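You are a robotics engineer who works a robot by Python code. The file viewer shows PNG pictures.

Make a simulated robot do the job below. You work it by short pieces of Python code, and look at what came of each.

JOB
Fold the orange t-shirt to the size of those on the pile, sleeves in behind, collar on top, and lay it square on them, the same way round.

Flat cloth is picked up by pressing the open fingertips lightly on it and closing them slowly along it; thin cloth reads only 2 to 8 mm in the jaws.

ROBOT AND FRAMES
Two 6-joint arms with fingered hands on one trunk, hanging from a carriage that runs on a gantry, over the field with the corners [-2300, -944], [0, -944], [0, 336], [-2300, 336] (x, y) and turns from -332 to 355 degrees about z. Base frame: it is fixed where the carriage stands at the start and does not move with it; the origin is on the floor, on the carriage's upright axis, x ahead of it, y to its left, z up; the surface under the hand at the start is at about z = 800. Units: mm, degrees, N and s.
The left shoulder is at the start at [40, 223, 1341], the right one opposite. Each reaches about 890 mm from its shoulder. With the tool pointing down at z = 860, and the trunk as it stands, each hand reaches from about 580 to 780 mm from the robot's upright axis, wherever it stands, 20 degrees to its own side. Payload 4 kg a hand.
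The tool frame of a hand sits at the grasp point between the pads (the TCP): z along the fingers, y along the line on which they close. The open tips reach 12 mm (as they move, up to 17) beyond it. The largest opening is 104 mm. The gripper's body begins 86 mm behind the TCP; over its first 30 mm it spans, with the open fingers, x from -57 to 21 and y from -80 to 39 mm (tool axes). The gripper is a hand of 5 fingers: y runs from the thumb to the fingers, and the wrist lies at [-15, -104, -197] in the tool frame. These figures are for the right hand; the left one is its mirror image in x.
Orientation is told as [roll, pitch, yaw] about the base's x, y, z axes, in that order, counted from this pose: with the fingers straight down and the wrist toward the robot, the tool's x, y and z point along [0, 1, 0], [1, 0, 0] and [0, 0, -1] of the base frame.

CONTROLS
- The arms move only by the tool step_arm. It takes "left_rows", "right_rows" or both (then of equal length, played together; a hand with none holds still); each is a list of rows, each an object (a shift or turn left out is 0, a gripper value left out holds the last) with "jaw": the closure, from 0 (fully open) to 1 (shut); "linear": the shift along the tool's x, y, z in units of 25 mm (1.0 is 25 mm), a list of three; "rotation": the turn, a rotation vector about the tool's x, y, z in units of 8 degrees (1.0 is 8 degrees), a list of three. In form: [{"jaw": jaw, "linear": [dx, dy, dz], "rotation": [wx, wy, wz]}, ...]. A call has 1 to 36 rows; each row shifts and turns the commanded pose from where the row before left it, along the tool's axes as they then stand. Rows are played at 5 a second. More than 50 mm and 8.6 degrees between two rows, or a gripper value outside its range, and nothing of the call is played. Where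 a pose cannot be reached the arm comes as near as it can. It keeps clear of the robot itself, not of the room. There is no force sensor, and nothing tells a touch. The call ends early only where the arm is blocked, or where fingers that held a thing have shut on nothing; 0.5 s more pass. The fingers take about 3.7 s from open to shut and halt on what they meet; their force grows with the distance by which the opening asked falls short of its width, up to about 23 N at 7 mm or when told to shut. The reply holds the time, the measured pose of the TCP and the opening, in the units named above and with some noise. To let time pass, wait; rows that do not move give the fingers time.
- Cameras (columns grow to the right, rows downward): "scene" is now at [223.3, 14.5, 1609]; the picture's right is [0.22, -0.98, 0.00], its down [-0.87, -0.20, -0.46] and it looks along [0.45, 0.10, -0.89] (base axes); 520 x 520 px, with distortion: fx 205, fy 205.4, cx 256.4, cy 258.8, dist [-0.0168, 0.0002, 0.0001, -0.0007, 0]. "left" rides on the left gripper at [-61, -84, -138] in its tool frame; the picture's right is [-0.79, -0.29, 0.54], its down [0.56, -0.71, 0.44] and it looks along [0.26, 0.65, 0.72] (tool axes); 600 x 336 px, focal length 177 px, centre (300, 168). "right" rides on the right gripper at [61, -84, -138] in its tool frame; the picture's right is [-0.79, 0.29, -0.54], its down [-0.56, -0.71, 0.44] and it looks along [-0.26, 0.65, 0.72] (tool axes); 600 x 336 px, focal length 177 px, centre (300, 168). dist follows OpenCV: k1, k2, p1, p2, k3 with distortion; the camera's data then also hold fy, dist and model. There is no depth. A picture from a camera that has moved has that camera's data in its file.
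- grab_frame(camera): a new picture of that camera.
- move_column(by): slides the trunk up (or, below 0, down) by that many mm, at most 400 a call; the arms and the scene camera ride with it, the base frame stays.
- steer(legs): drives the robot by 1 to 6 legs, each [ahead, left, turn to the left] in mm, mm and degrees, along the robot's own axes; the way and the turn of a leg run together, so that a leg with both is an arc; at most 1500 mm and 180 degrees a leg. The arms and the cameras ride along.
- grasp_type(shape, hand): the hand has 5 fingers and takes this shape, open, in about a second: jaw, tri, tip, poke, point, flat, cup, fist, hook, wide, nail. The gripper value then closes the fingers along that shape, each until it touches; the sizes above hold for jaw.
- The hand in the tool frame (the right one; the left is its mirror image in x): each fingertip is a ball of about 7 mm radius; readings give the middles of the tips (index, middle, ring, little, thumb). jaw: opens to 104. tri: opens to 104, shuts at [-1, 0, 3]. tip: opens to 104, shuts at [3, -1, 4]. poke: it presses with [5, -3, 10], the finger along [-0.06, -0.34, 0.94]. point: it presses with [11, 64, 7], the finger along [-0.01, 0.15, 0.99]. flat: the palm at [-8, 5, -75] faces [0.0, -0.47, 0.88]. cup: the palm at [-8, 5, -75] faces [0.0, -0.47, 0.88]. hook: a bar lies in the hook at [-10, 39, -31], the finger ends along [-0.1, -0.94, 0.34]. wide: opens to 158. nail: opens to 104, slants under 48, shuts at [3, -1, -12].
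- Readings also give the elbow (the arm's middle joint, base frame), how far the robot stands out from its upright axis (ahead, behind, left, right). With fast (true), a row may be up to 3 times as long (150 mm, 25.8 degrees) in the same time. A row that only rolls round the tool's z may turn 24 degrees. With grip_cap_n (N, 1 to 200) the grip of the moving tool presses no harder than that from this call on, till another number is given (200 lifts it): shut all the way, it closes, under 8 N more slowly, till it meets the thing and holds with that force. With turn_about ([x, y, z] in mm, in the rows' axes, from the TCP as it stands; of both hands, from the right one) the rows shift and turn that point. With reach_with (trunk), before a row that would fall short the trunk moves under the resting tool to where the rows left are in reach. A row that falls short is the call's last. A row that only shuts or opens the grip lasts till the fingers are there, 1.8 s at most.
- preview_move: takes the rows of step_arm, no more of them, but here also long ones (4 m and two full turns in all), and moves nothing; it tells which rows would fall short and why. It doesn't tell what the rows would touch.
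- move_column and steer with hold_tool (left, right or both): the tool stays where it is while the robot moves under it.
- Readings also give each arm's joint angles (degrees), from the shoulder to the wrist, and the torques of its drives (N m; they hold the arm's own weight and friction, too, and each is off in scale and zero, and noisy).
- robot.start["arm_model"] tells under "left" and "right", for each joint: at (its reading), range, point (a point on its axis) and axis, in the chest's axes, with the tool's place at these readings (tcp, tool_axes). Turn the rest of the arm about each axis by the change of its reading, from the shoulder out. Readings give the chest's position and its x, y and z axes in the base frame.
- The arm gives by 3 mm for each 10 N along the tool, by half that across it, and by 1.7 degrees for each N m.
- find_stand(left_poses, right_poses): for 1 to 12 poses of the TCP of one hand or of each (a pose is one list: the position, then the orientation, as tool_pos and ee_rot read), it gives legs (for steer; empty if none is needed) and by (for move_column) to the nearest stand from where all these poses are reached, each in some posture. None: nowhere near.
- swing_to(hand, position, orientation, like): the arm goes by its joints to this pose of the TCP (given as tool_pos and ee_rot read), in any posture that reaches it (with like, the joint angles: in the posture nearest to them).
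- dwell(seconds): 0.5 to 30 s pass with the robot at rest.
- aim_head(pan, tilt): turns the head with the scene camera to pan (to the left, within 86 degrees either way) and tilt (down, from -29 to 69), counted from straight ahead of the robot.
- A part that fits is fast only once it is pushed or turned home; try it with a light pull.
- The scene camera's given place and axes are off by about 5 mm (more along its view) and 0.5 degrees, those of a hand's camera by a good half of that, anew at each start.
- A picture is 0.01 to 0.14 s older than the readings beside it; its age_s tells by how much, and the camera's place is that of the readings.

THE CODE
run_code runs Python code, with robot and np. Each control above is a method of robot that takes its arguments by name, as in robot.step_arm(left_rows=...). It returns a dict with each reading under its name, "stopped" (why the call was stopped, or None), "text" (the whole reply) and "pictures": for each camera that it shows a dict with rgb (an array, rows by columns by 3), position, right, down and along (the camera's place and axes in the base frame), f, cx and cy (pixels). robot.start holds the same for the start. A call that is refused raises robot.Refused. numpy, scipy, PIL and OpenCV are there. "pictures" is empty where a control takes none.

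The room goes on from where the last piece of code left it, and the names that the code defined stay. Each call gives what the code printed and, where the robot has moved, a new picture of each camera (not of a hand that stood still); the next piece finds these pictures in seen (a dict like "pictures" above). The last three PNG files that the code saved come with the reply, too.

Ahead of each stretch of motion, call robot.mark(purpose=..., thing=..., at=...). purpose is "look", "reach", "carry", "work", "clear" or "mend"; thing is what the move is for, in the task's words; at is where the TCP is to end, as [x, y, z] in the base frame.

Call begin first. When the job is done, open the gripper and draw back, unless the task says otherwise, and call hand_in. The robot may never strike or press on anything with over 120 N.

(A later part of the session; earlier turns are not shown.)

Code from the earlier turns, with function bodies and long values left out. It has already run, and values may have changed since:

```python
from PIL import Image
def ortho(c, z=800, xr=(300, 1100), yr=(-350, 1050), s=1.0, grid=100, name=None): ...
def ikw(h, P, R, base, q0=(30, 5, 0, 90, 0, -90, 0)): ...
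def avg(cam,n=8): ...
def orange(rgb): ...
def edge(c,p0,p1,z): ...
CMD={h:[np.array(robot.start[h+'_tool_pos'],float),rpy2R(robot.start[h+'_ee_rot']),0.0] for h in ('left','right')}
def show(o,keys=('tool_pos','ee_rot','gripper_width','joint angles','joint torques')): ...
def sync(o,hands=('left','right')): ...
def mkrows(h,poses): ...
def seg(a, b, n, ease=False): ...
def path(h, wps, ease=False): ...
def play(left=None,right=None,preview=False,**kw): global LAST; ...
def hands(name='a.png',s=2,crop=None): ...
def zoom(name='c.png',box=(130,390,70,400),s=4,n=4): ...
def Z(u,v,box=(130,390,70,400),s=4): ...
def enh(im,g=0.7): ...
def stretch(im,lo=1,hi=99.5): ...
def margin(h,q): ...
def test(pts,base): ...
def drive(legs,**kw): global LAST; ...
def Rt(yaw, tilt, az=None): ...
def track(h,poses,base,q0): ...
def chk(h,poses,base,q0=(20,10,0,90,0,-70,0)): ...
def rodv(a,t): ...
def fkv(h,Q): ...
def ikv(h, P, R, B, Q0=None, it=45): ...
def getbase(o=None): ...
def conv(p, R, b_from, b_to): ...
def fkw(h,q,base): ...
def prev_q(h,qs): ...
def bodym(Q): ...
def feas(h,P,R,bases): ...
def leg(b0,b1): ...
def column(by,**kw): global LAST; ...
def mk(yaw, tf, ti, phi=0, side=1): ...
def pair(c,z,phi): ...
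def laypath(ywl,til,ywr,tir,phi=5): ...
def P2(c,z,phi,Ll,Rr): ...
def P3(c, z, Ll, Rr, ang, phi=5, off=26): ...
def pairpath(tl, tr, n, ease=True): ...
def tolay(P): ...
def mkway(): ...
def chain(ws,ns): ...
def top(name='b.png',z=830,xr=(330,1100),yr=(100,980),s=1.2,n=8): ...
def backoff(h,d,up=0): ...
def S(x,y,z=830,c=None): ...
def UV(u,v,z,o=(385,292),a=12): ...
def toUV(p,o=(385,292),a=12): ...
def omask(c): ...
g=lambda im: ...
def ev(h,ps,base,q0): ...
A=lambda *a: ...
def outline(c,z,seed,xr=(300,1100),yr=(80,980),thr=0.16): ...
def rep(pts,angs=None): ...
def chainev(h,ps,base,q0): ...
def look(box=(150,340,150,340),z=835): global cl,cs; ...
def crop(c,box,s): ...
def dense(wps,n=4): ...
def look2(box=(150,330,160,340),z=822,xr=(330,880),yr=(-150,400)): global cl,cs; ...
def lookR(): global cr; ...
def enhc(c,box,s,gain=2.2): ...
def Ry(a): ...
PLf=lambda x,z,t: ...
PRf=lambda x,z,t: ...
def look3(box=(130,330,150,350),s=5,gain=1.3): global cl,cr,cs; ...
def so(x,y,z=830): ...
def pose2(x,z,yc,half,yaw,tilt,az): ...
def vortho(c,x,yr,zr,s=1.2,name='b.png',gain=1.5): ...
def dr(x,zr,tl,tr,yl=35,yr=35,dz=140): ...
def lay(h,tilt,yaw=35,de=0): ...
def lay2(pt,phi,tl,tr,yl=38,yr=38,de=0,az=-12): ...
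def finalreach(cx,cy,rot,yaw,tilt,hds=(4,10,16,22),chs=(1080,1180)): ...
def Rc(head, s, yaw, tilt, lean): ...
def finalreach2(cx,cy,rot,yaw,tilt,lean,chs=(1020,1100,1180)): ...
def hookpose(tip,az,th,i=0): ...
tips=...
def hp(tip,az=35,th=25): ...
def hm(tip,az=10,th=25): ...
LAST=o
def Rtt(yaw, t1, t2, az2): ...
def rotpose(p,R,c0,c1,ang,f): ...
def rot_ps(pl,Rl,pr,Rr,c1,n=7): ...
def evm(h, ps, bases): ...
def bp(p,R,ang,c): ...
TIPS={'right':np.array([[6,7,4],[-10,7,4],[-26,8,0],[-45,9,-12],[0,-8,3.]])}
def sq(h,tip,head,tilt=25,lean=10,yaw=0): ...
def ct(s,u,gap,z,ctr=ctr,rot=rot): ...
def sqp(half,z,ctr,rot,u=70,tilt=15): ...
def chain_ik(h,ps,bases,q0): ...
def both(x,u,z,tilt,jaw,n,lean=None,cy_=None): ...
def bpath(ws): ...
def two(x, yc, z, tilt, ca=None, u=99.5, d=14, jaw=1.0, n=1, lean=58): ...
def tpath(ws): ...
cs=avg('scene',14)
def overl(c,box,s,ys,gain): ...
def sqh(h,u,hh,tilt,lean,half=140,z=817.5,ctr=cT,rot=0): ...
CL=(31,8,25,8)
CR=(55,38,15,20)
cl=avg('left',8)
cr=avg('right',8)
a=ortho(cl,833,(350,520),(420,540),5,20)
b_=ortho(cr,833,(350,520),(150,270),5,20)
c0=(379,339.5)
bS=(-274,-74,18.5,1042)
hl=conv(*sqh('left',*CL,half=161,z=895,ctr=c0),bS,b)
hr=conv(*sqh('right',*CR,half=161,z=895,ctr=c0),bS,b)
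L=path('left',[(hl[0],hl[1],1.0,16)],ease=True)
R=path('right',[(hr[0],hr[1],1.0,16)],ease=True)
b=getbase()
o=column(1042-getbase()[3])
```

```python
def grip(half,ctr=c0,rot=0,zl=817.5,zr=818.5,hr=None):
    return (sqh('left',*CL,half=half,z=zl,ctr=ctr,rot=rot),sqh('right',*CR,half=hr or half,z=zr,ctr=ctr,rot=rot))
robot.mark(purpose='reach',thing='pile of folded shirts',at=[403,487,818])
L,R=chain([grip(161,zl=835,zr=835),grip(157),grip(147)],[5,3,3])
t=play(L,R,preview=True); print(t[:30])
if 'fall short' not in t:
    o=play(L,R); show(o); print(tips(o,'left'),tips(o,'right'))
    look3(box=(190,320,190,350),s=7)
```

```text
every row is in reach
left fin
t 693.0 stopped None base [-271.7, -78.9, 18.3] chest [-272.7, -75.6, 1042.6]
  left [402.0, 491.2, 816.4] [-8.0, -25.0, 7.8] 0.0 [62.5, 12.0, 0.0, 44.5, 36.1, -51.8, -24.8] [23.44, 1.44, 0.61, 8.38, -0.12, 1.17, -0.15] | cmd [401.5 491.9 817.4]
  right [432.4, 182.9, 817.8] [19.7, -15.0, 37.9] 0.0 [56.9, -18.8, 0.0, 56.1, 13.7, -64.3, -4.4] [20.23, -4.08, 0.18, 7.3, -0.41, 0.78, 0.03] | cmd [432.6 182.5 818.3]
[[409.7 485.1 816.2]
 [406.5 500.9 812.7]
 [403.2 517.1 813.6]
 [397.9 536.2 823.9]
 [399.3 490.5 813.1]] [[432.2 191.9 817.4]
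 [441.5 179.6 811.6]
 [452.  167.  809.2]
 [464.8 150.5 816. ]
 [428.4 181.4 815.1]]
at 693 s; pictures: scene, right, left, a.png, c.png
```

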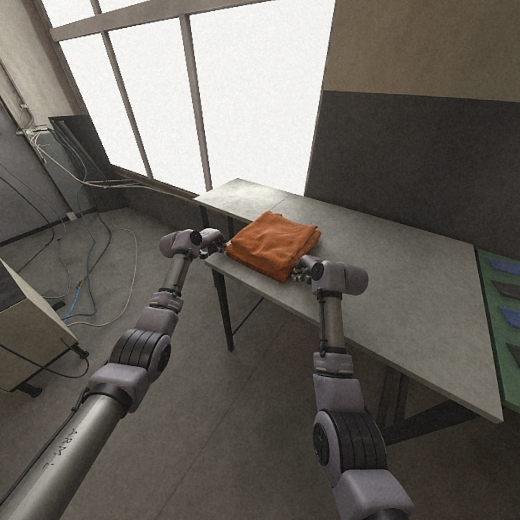

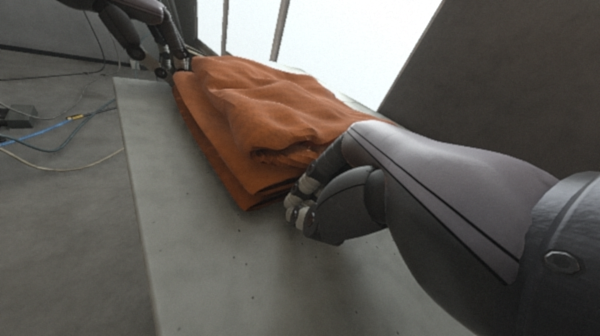

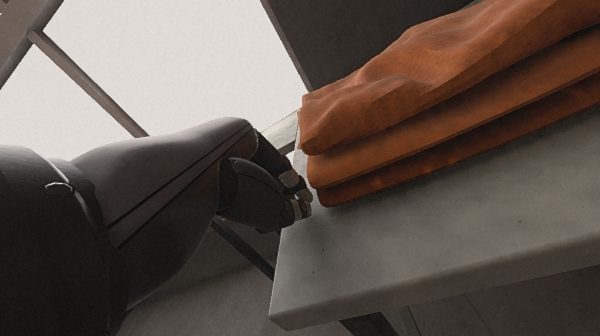

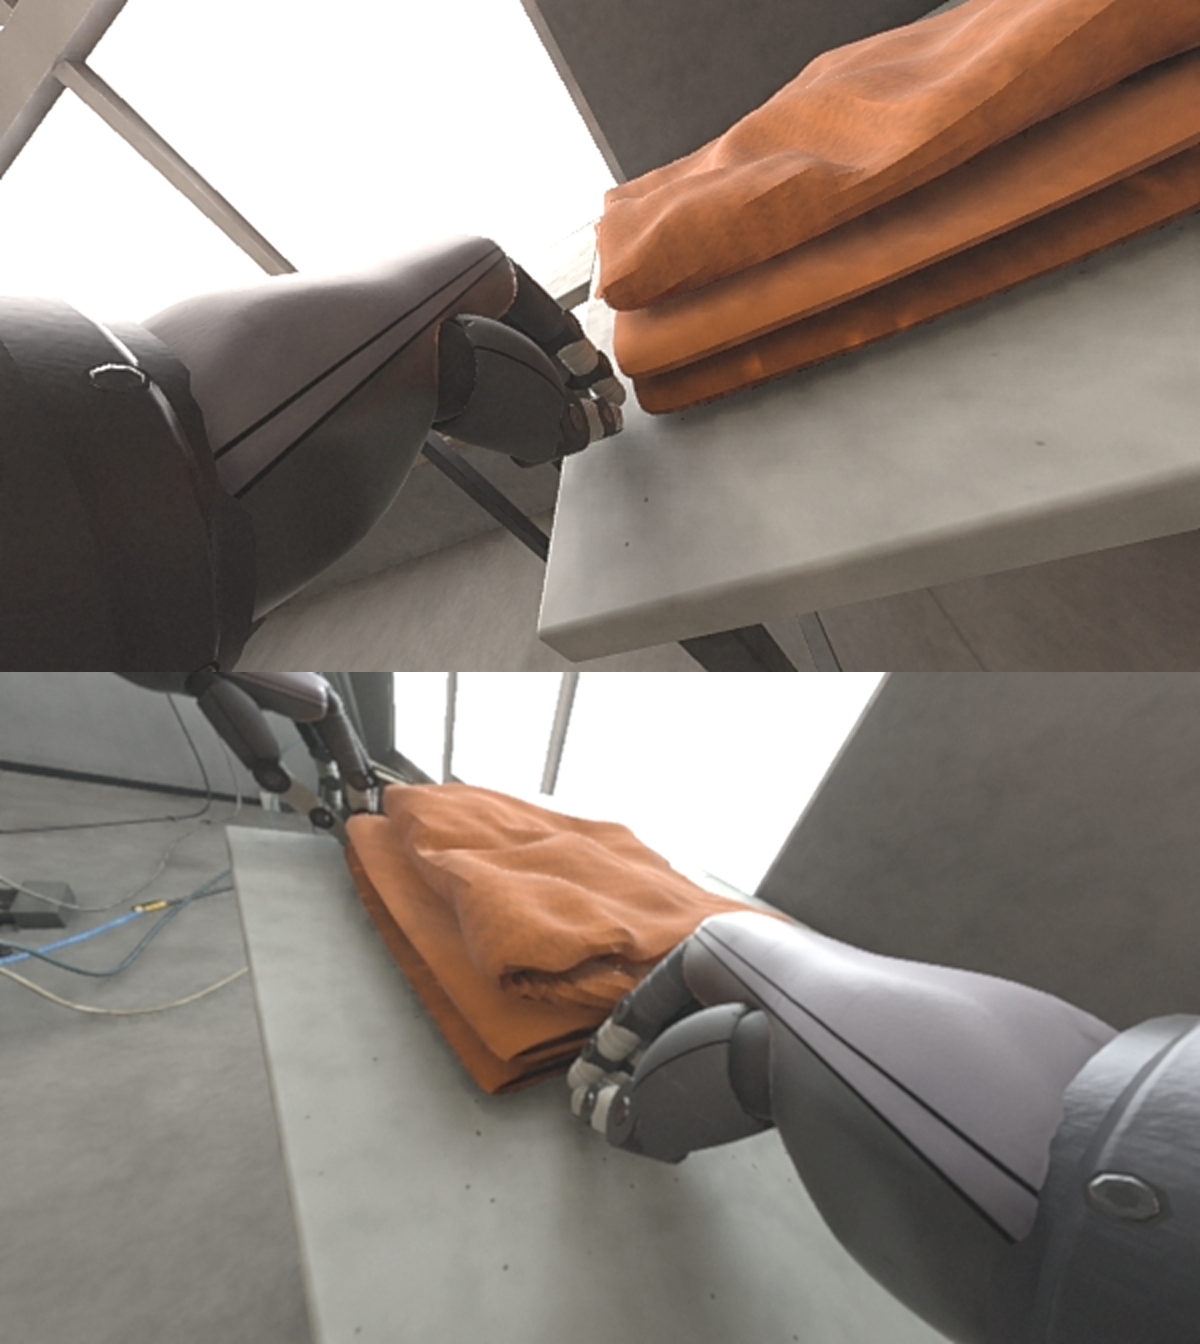

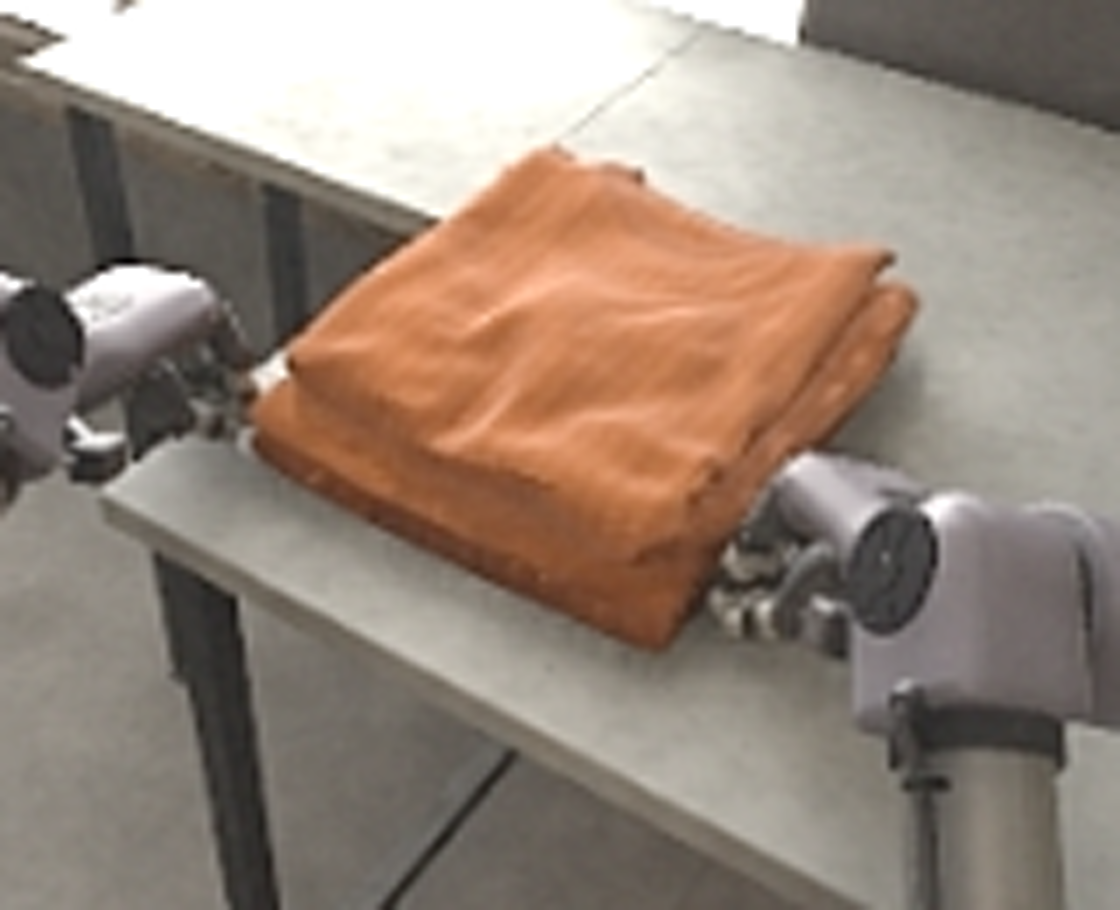

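```python
o0=LAST
L,R=chain([grip(139,zl=819,zr=818.8)],[5])
o=play(L,R); show(o); print(tips(o,'left'),tips(o,'right'))
for h in ('left','right'): print(h,A(*o[h+'_joint torques'])-A(*o0[h+'_joint torques']))
look3(box=(190,320,190,350),s=7)
```

```text
t 694.5 stopped None base [-271.7, -78.9, 18.3] chest [-272.6, -75.8, 1042.6]
  left [400.4, 487.0, 817.9] [-7.7, -25.0, 8.0] 0.0 [61.1, 11.6, 0.0, 47.4, 34.7, -52.7, -23.0] [22.47, -4.23, 0.85, 9.11, 1.1, 0.36, 0.17] | cmd [401.5 483.9 818.9]
  right [433.8, 187.8, 818.3] [19.9, -15.0, 38.1] 0.0 [58.0, -18.9, 0.0, 54.1, 14.1, -63.4, -4.4] [20.84, -8.93, 0.16, 7.13, 0.94, 1.12, 0.2] | cmd [432.6 190.5 818.6]
[[408.1 480.9 817.7]
 [404.9 496.7 814.2]
 [401.5 512.9 815.3]
 [396.  532.  825.6]
 [397.7 486.3 814.6]] [[431.  194.7 818.1]
 [442.9 184.5 812.1]
 [453.4 172.  809.7]
 [466.3 155.5 816.3]
 [430.4 184.4 813.5]]
left [-1.  -5.7  0.2  0.7  1.2 -0.8  0.3]
right [ 0.6 -4.8 -0.  -0.2  1.3  0.3  0.2]
at 695 s; pictures: scene, right, left, a.png, c.png
```

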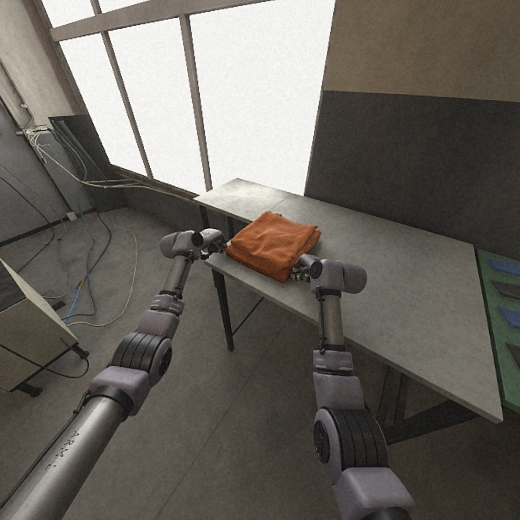

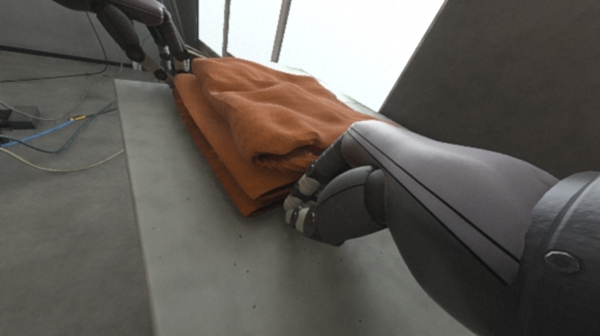

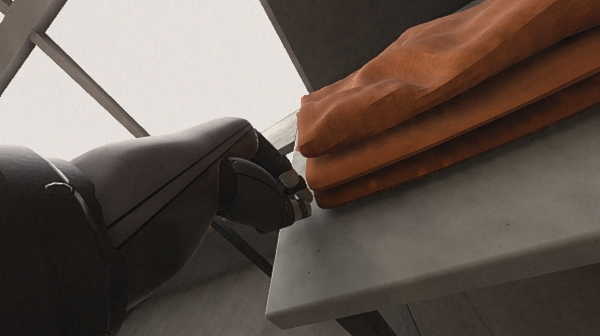

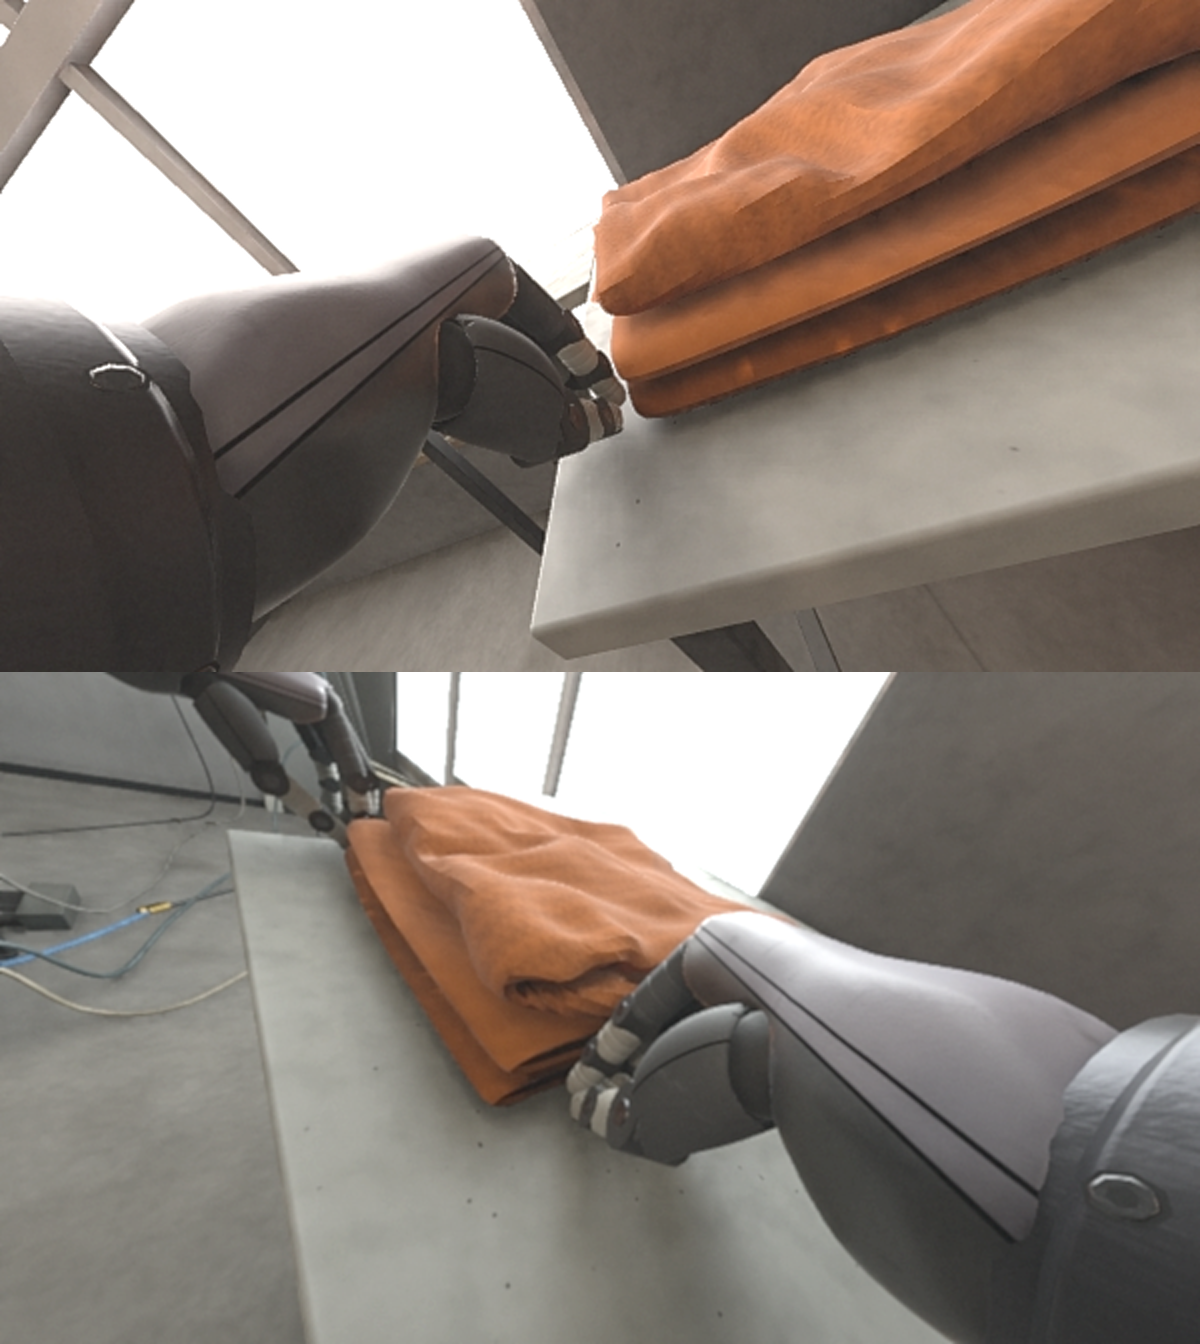

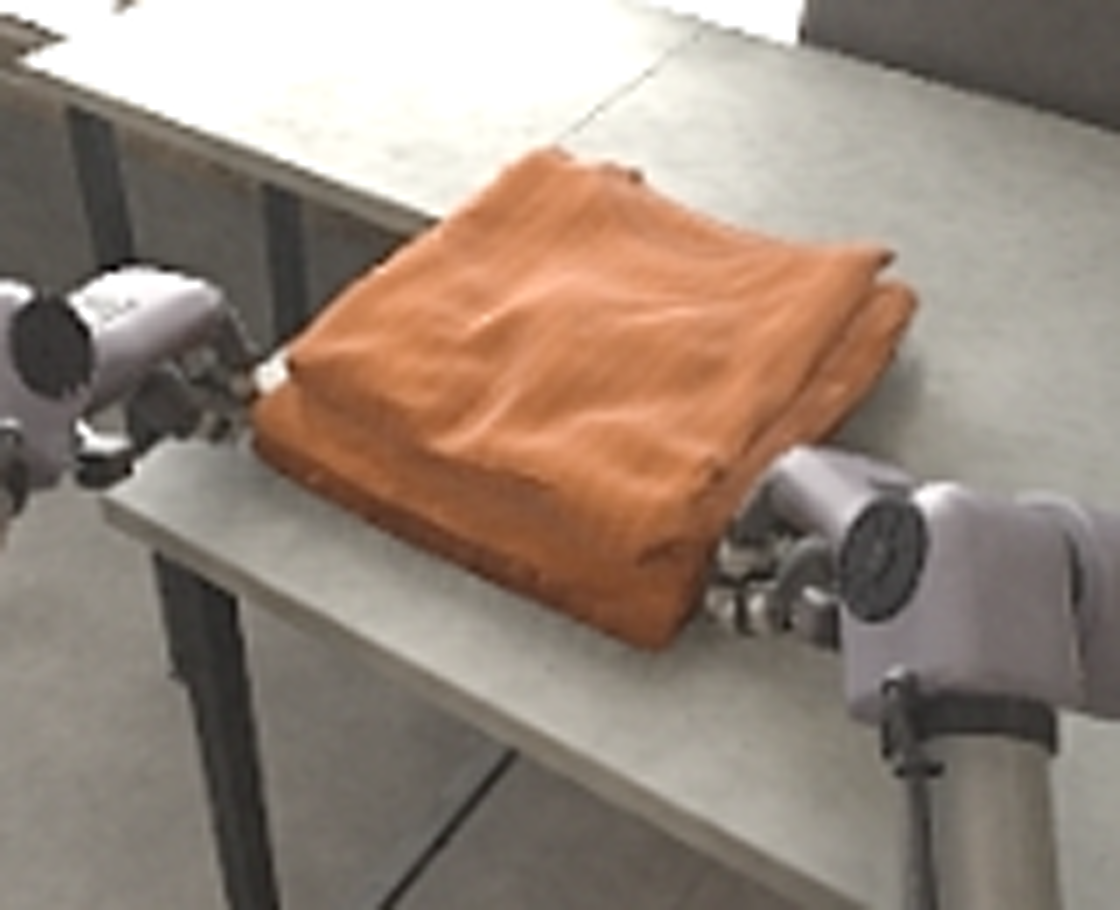

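```python
robot.mark(purpose='carry',thing='pile of folded shirts with the orange t-shirt, back to its place',at=[660,517,818])
L,R=chain([grip(138,zl=819,zr=818.8)],[1]); o=play(L,R)
OG=o; CG={h:list(CMD[h]) for h in CMD}; bG=getbase()
imgG={h:avg(h,4) for h in ('left','right')}
b1=(bG[0]+256,bG[1]+30,bG[2],bG[3])
o=drive([leg(bG,b1)]); show(o); print(tips(o,'left')[0],tips(o,'right')[0])
look3(box=(190,320,190,350),s=7)
```

```text
t 704.5 stopped None base [-21.2, -43.7, 18.3] chest [-16.9, -44.2, 1042.5]
  left [656.1, 518.0, 818.6] [-7.7, -25.0, 8.0] 0.0 [61.0, 11.6, 0.0, 47.7, 34.5, -52.8, -22.8] [22.98, -5.3, 0.7, 8.31, 1.23, 0.44, 0.21] | cmd [656.1 518.  818.6]
  right [689.1, 220.8, 820.6] [20.0, -15.0, 38.1] 0.0 [58.1, -19.0, 0.0, 54.1, 14.0, -63.5, -4.3] [19.3, -7.89, 0.08, 5.37, 0.59, 1.09, 0.1] | cmd [689.1 220.8 820.6]
[663.2 511.9 818.5] [683.9 222.9 819.5]
at 705 s; pictures: scene, right, left, a.png, c.png
```

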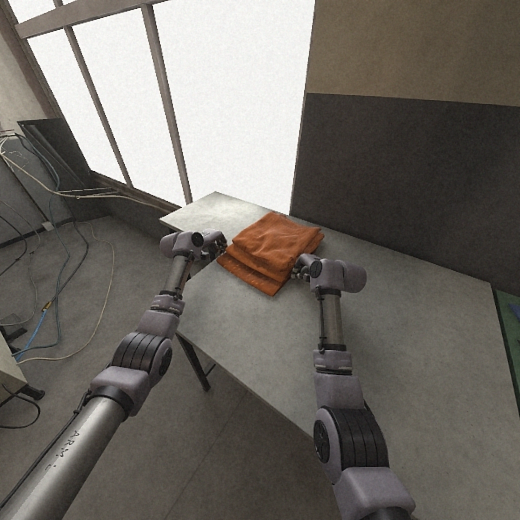

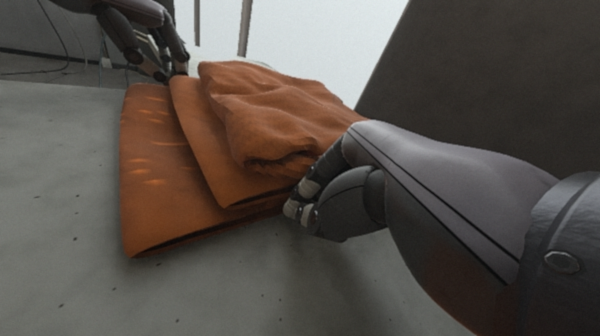

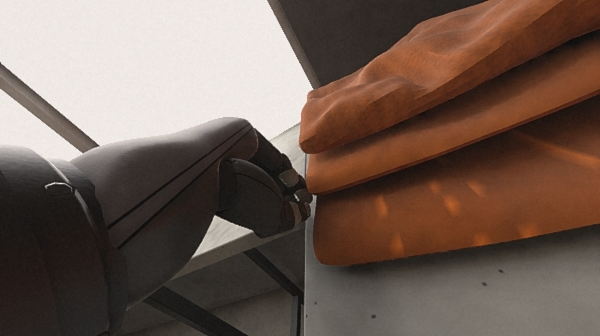

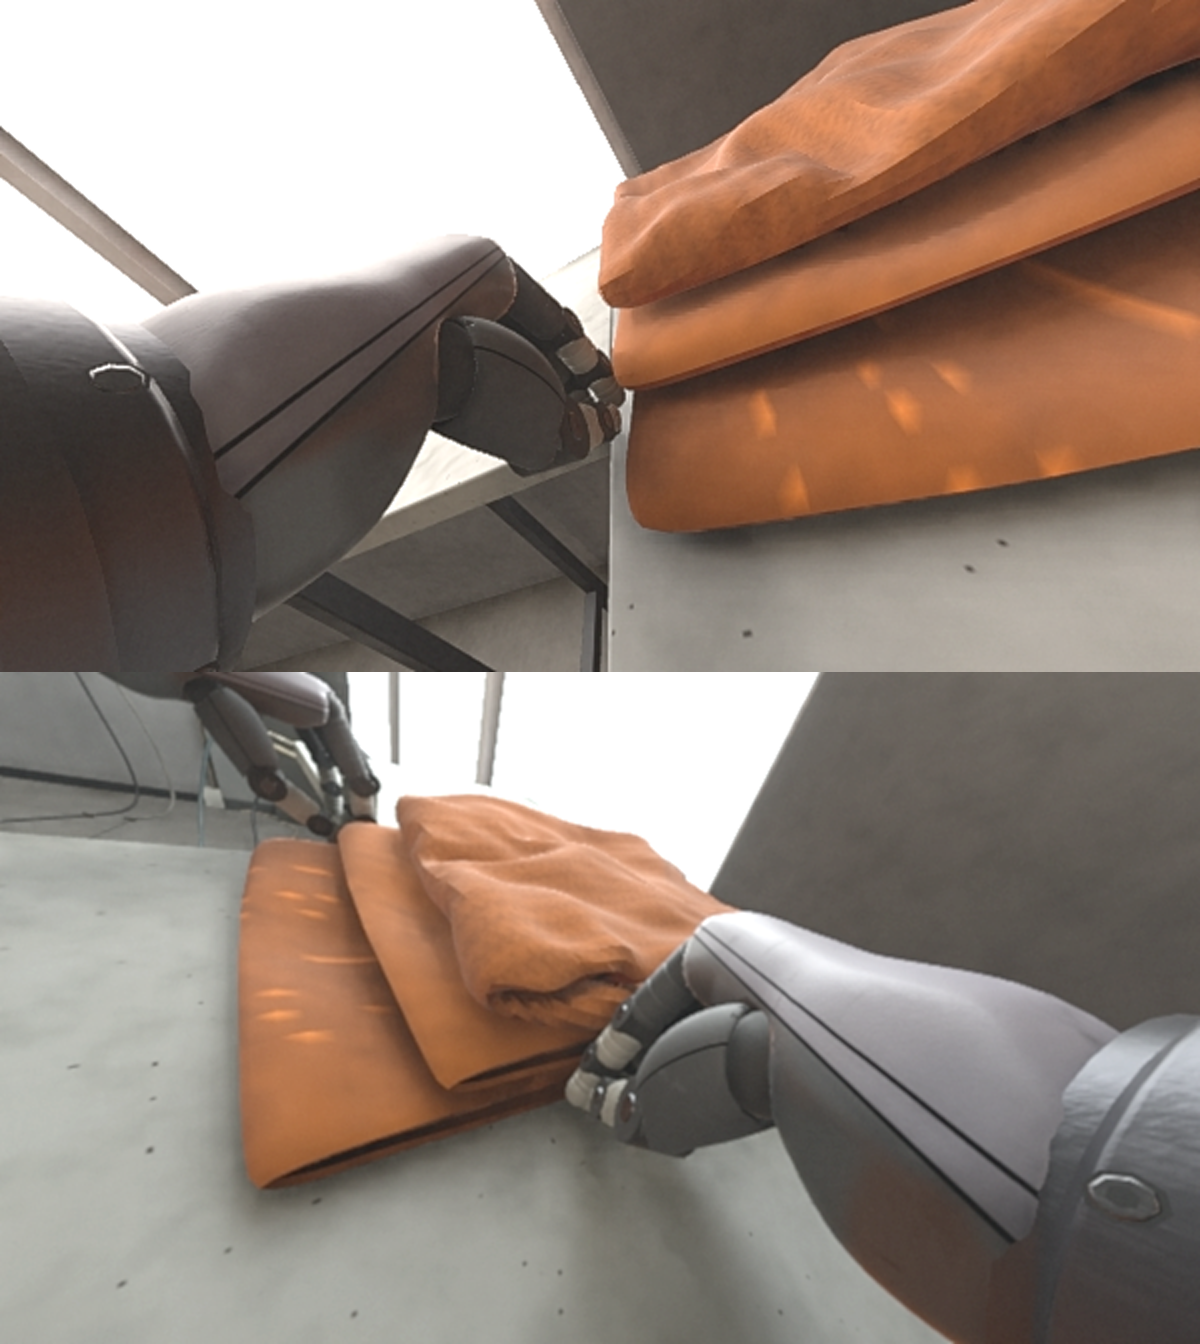

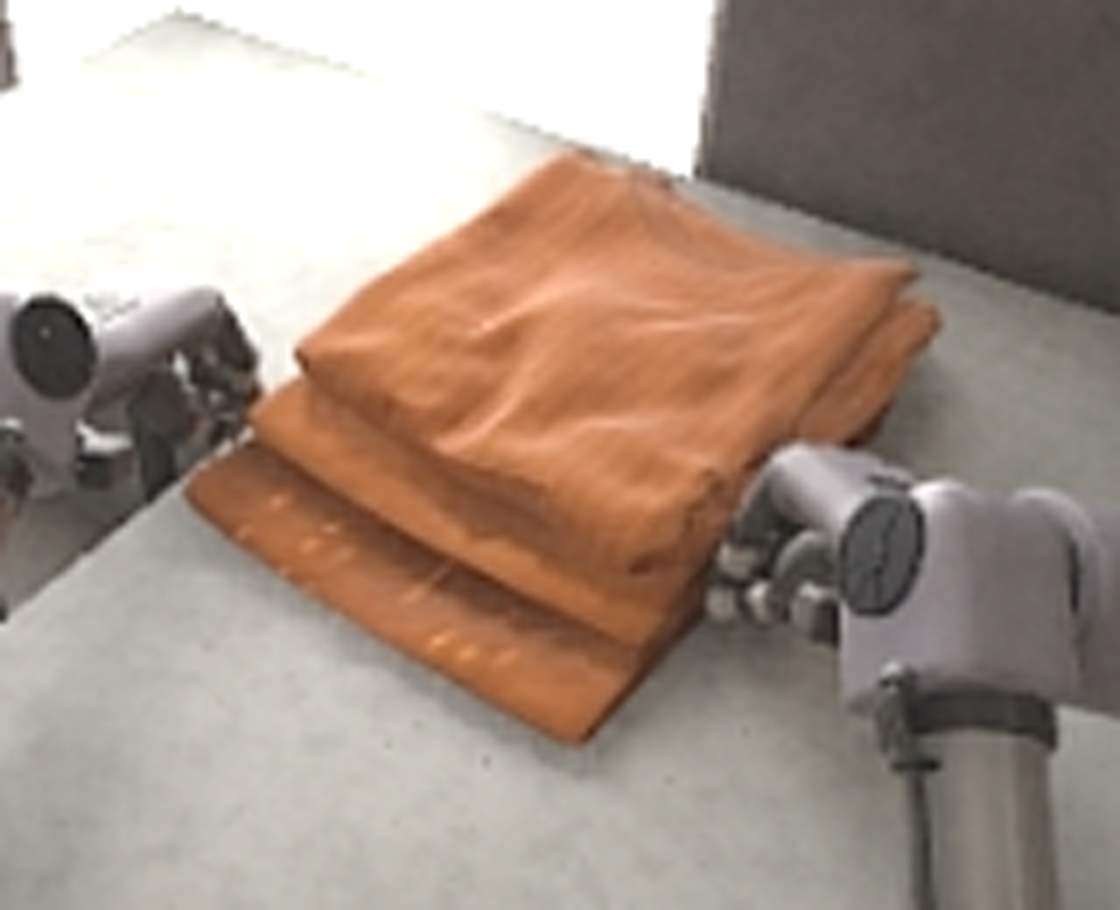

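```python
cl=avg('left',8); cr=avg('right',8); cs=avg('scene',8)
def bright(a,g): return np.clip(a.astype(float)*g,0,255).astype(np.uint8)
a=ortho(cr,815,(520,720),(190,560),3,20); b_=ortho(cr,833,(520,720),(190,560),3,20)
Image.fromarray(np.vstack([bright(a,1.6),bright(b_,1.6)])).save('a.png')
a=ortho(cl,815,(520,720),(330,560),3,20); b_=ortho(cl,833,(520,720),(330,560),3,20)
Image.fromarray(np.hstack([bright(a,1.6),bright(b_,1.6)])).save('b.png')
ortho(cs,825,(500,1080),(130,620),2,50,'c.png')
print(tips(LAST,'left'),tips(LAST,'right'))
```

```text
[[663.2 511.9 818.5]
 [660.6 527.7 814.9]
 [657.2 543.9 816. ]
 [651.7 563.  826.3]
 [652.1 518.  814.8]] [[683.9 222.9 819.5]
 [698.7 218.5 813.6]
 [706.2 203.1 811.2]
 [718.3 186.9 817.1]
 [691.2 217.2 817.8]]
at 707 s; pictures: a.png, b.png, c.png
```

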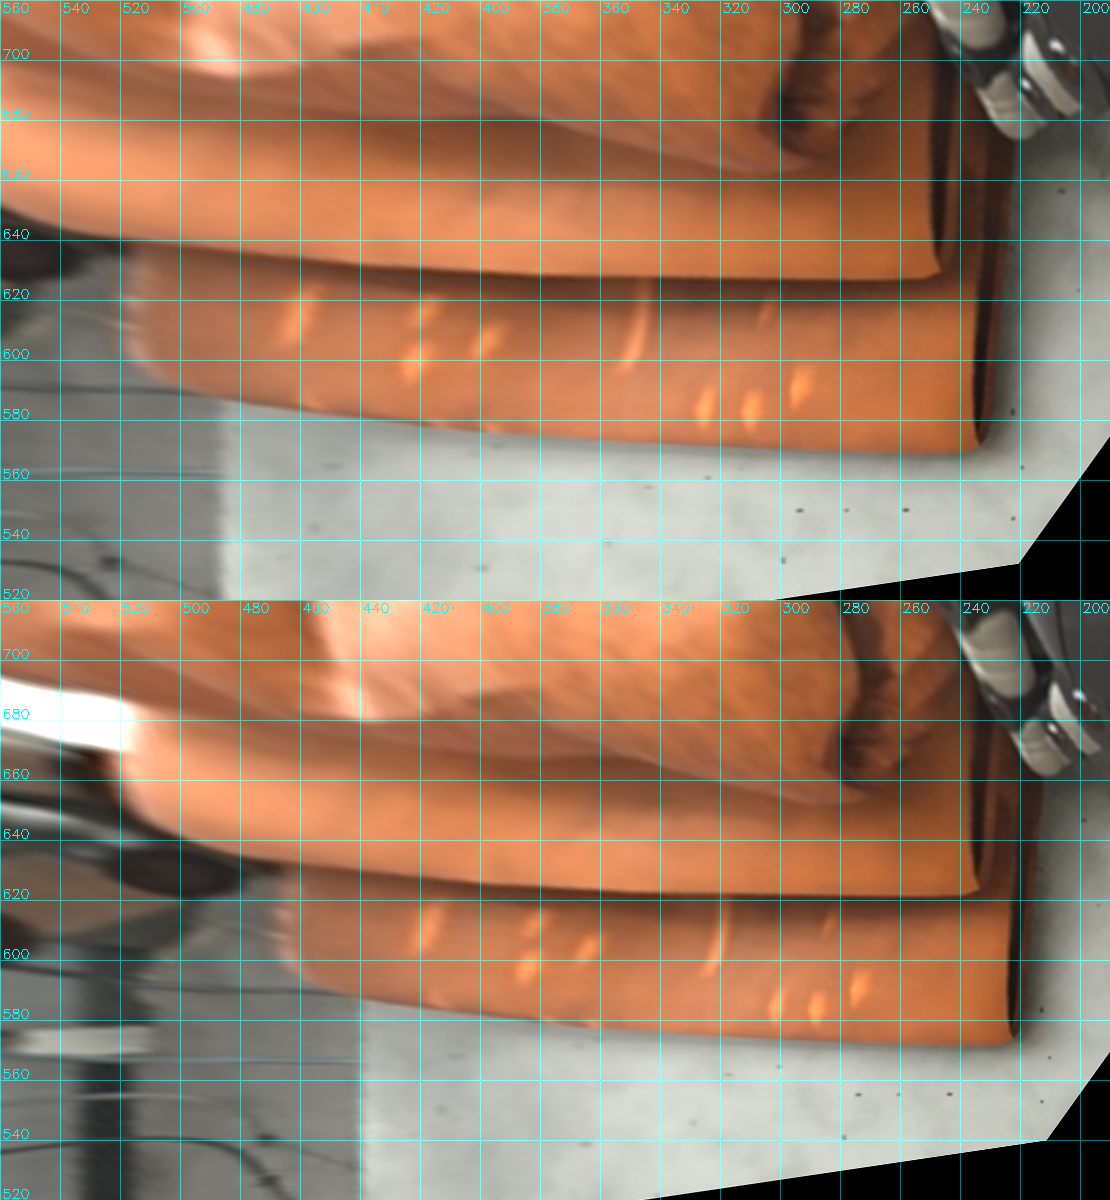

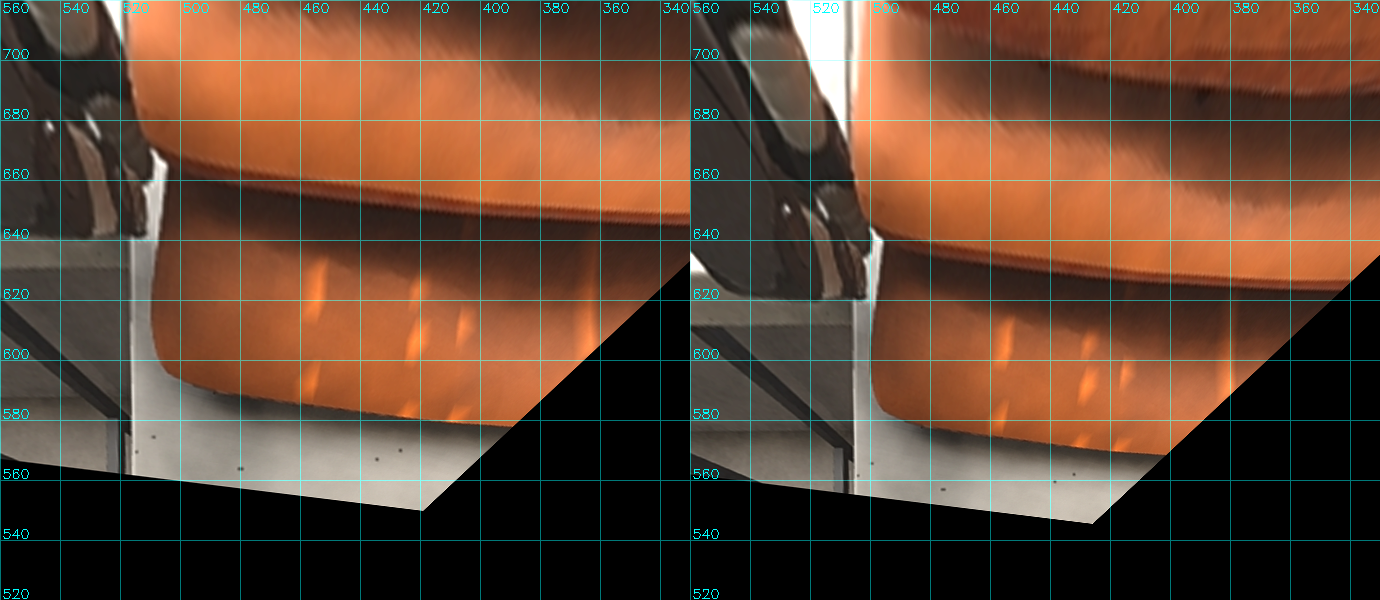

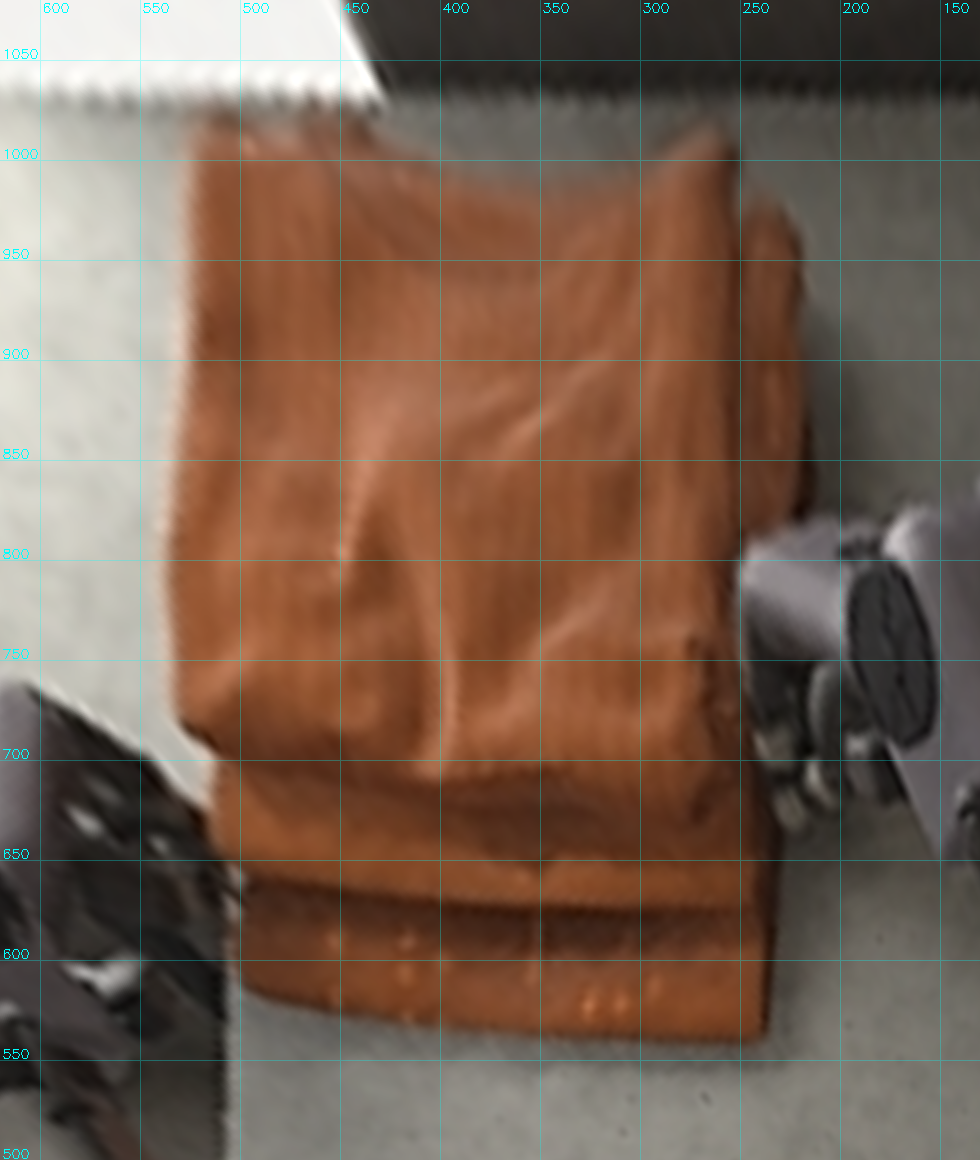

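```python
robot.mark(purpose='mend',thing='pile of folded shirts',at=[606,518,826])
L=path('left',[(CMD['left'][0]+A(0,0,7),None,None,3)]); R=path('right',[(CMD['right'][0]+A(0,0,6),None,None,3)])
o=play(L,R); show(o)
b=getbase(); o=drive([leg(b,(b[0]-50,b[1],b[2],b[3]))]); show(o); print(tips(o,'left')[0],tips(o,'right')[0])
look3(box=(190,320,190,350),s=7)
a=ortho(cr,815,(520,720),(190,560),3,20); b_=ortho(cr,833,(520,720),(190,560),3,20)
Image.fromarray(np.vstack([bright(a,1.6),bright(b_,1.6)])).save('b.png')
```

```text
t 708.4 stopped None base [-21.3, -43.7, 18.3] chest [-17.5, -44.3, 1042.5]
  left [656.6, 515.4, 825.0] [-7.9, -25.0, 7.9] 0.0 [61.4, 11.4, 0.0, 48.1, 34.2, -53.5, -22.3] [23.33, -0.95, 0.8, 9.08, 0.3, 1.05, 0.01] | cmd [656.1 518.  825.6]
  right [687.8, 222.0, 824.1] [20.0, -14.9, 37.9] 0.0 [58.4, -19.3, 0.0, 54.2, 13.5, -63.7, -3.7] [20.95, -6.57, 0.25, 6.54, 0.2, 0.87, 0.06] | cmd [689.1 220.8 826.6]
t 709.9 stopped None base [-64.3, -45.4, 18.4] chest [-66.8, -44.5, 1042.6]
  left [607.8, 513.8, 825.5] [-8.0, -25.0, 7.8] 0.0 [61.3, 11.4, 0.0, 48.3, 34.3, -53.6, -22.2] [21.8, 0.77, 0.65, 7.72, 0.05, 0.83, -0.07] | cmd [607.8 513.8 825.5]
  right [638.0, 222.4, 823.5] [20.0, -14.9, 38.0] 0.0 [58.4, -19.3, 0.0, 54.1, 13.6, -63.7, -3.8] [22.04, -5.6, 0.12, 7.39, 0.07, 1.19, 0.1] | cmd [638.  222.4 823.5]
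[614.8 508.1 824.7] [634.9 226.1 823.6]
at 710 s; pictures: scene, right, left, a.png, c.png, b.png
```

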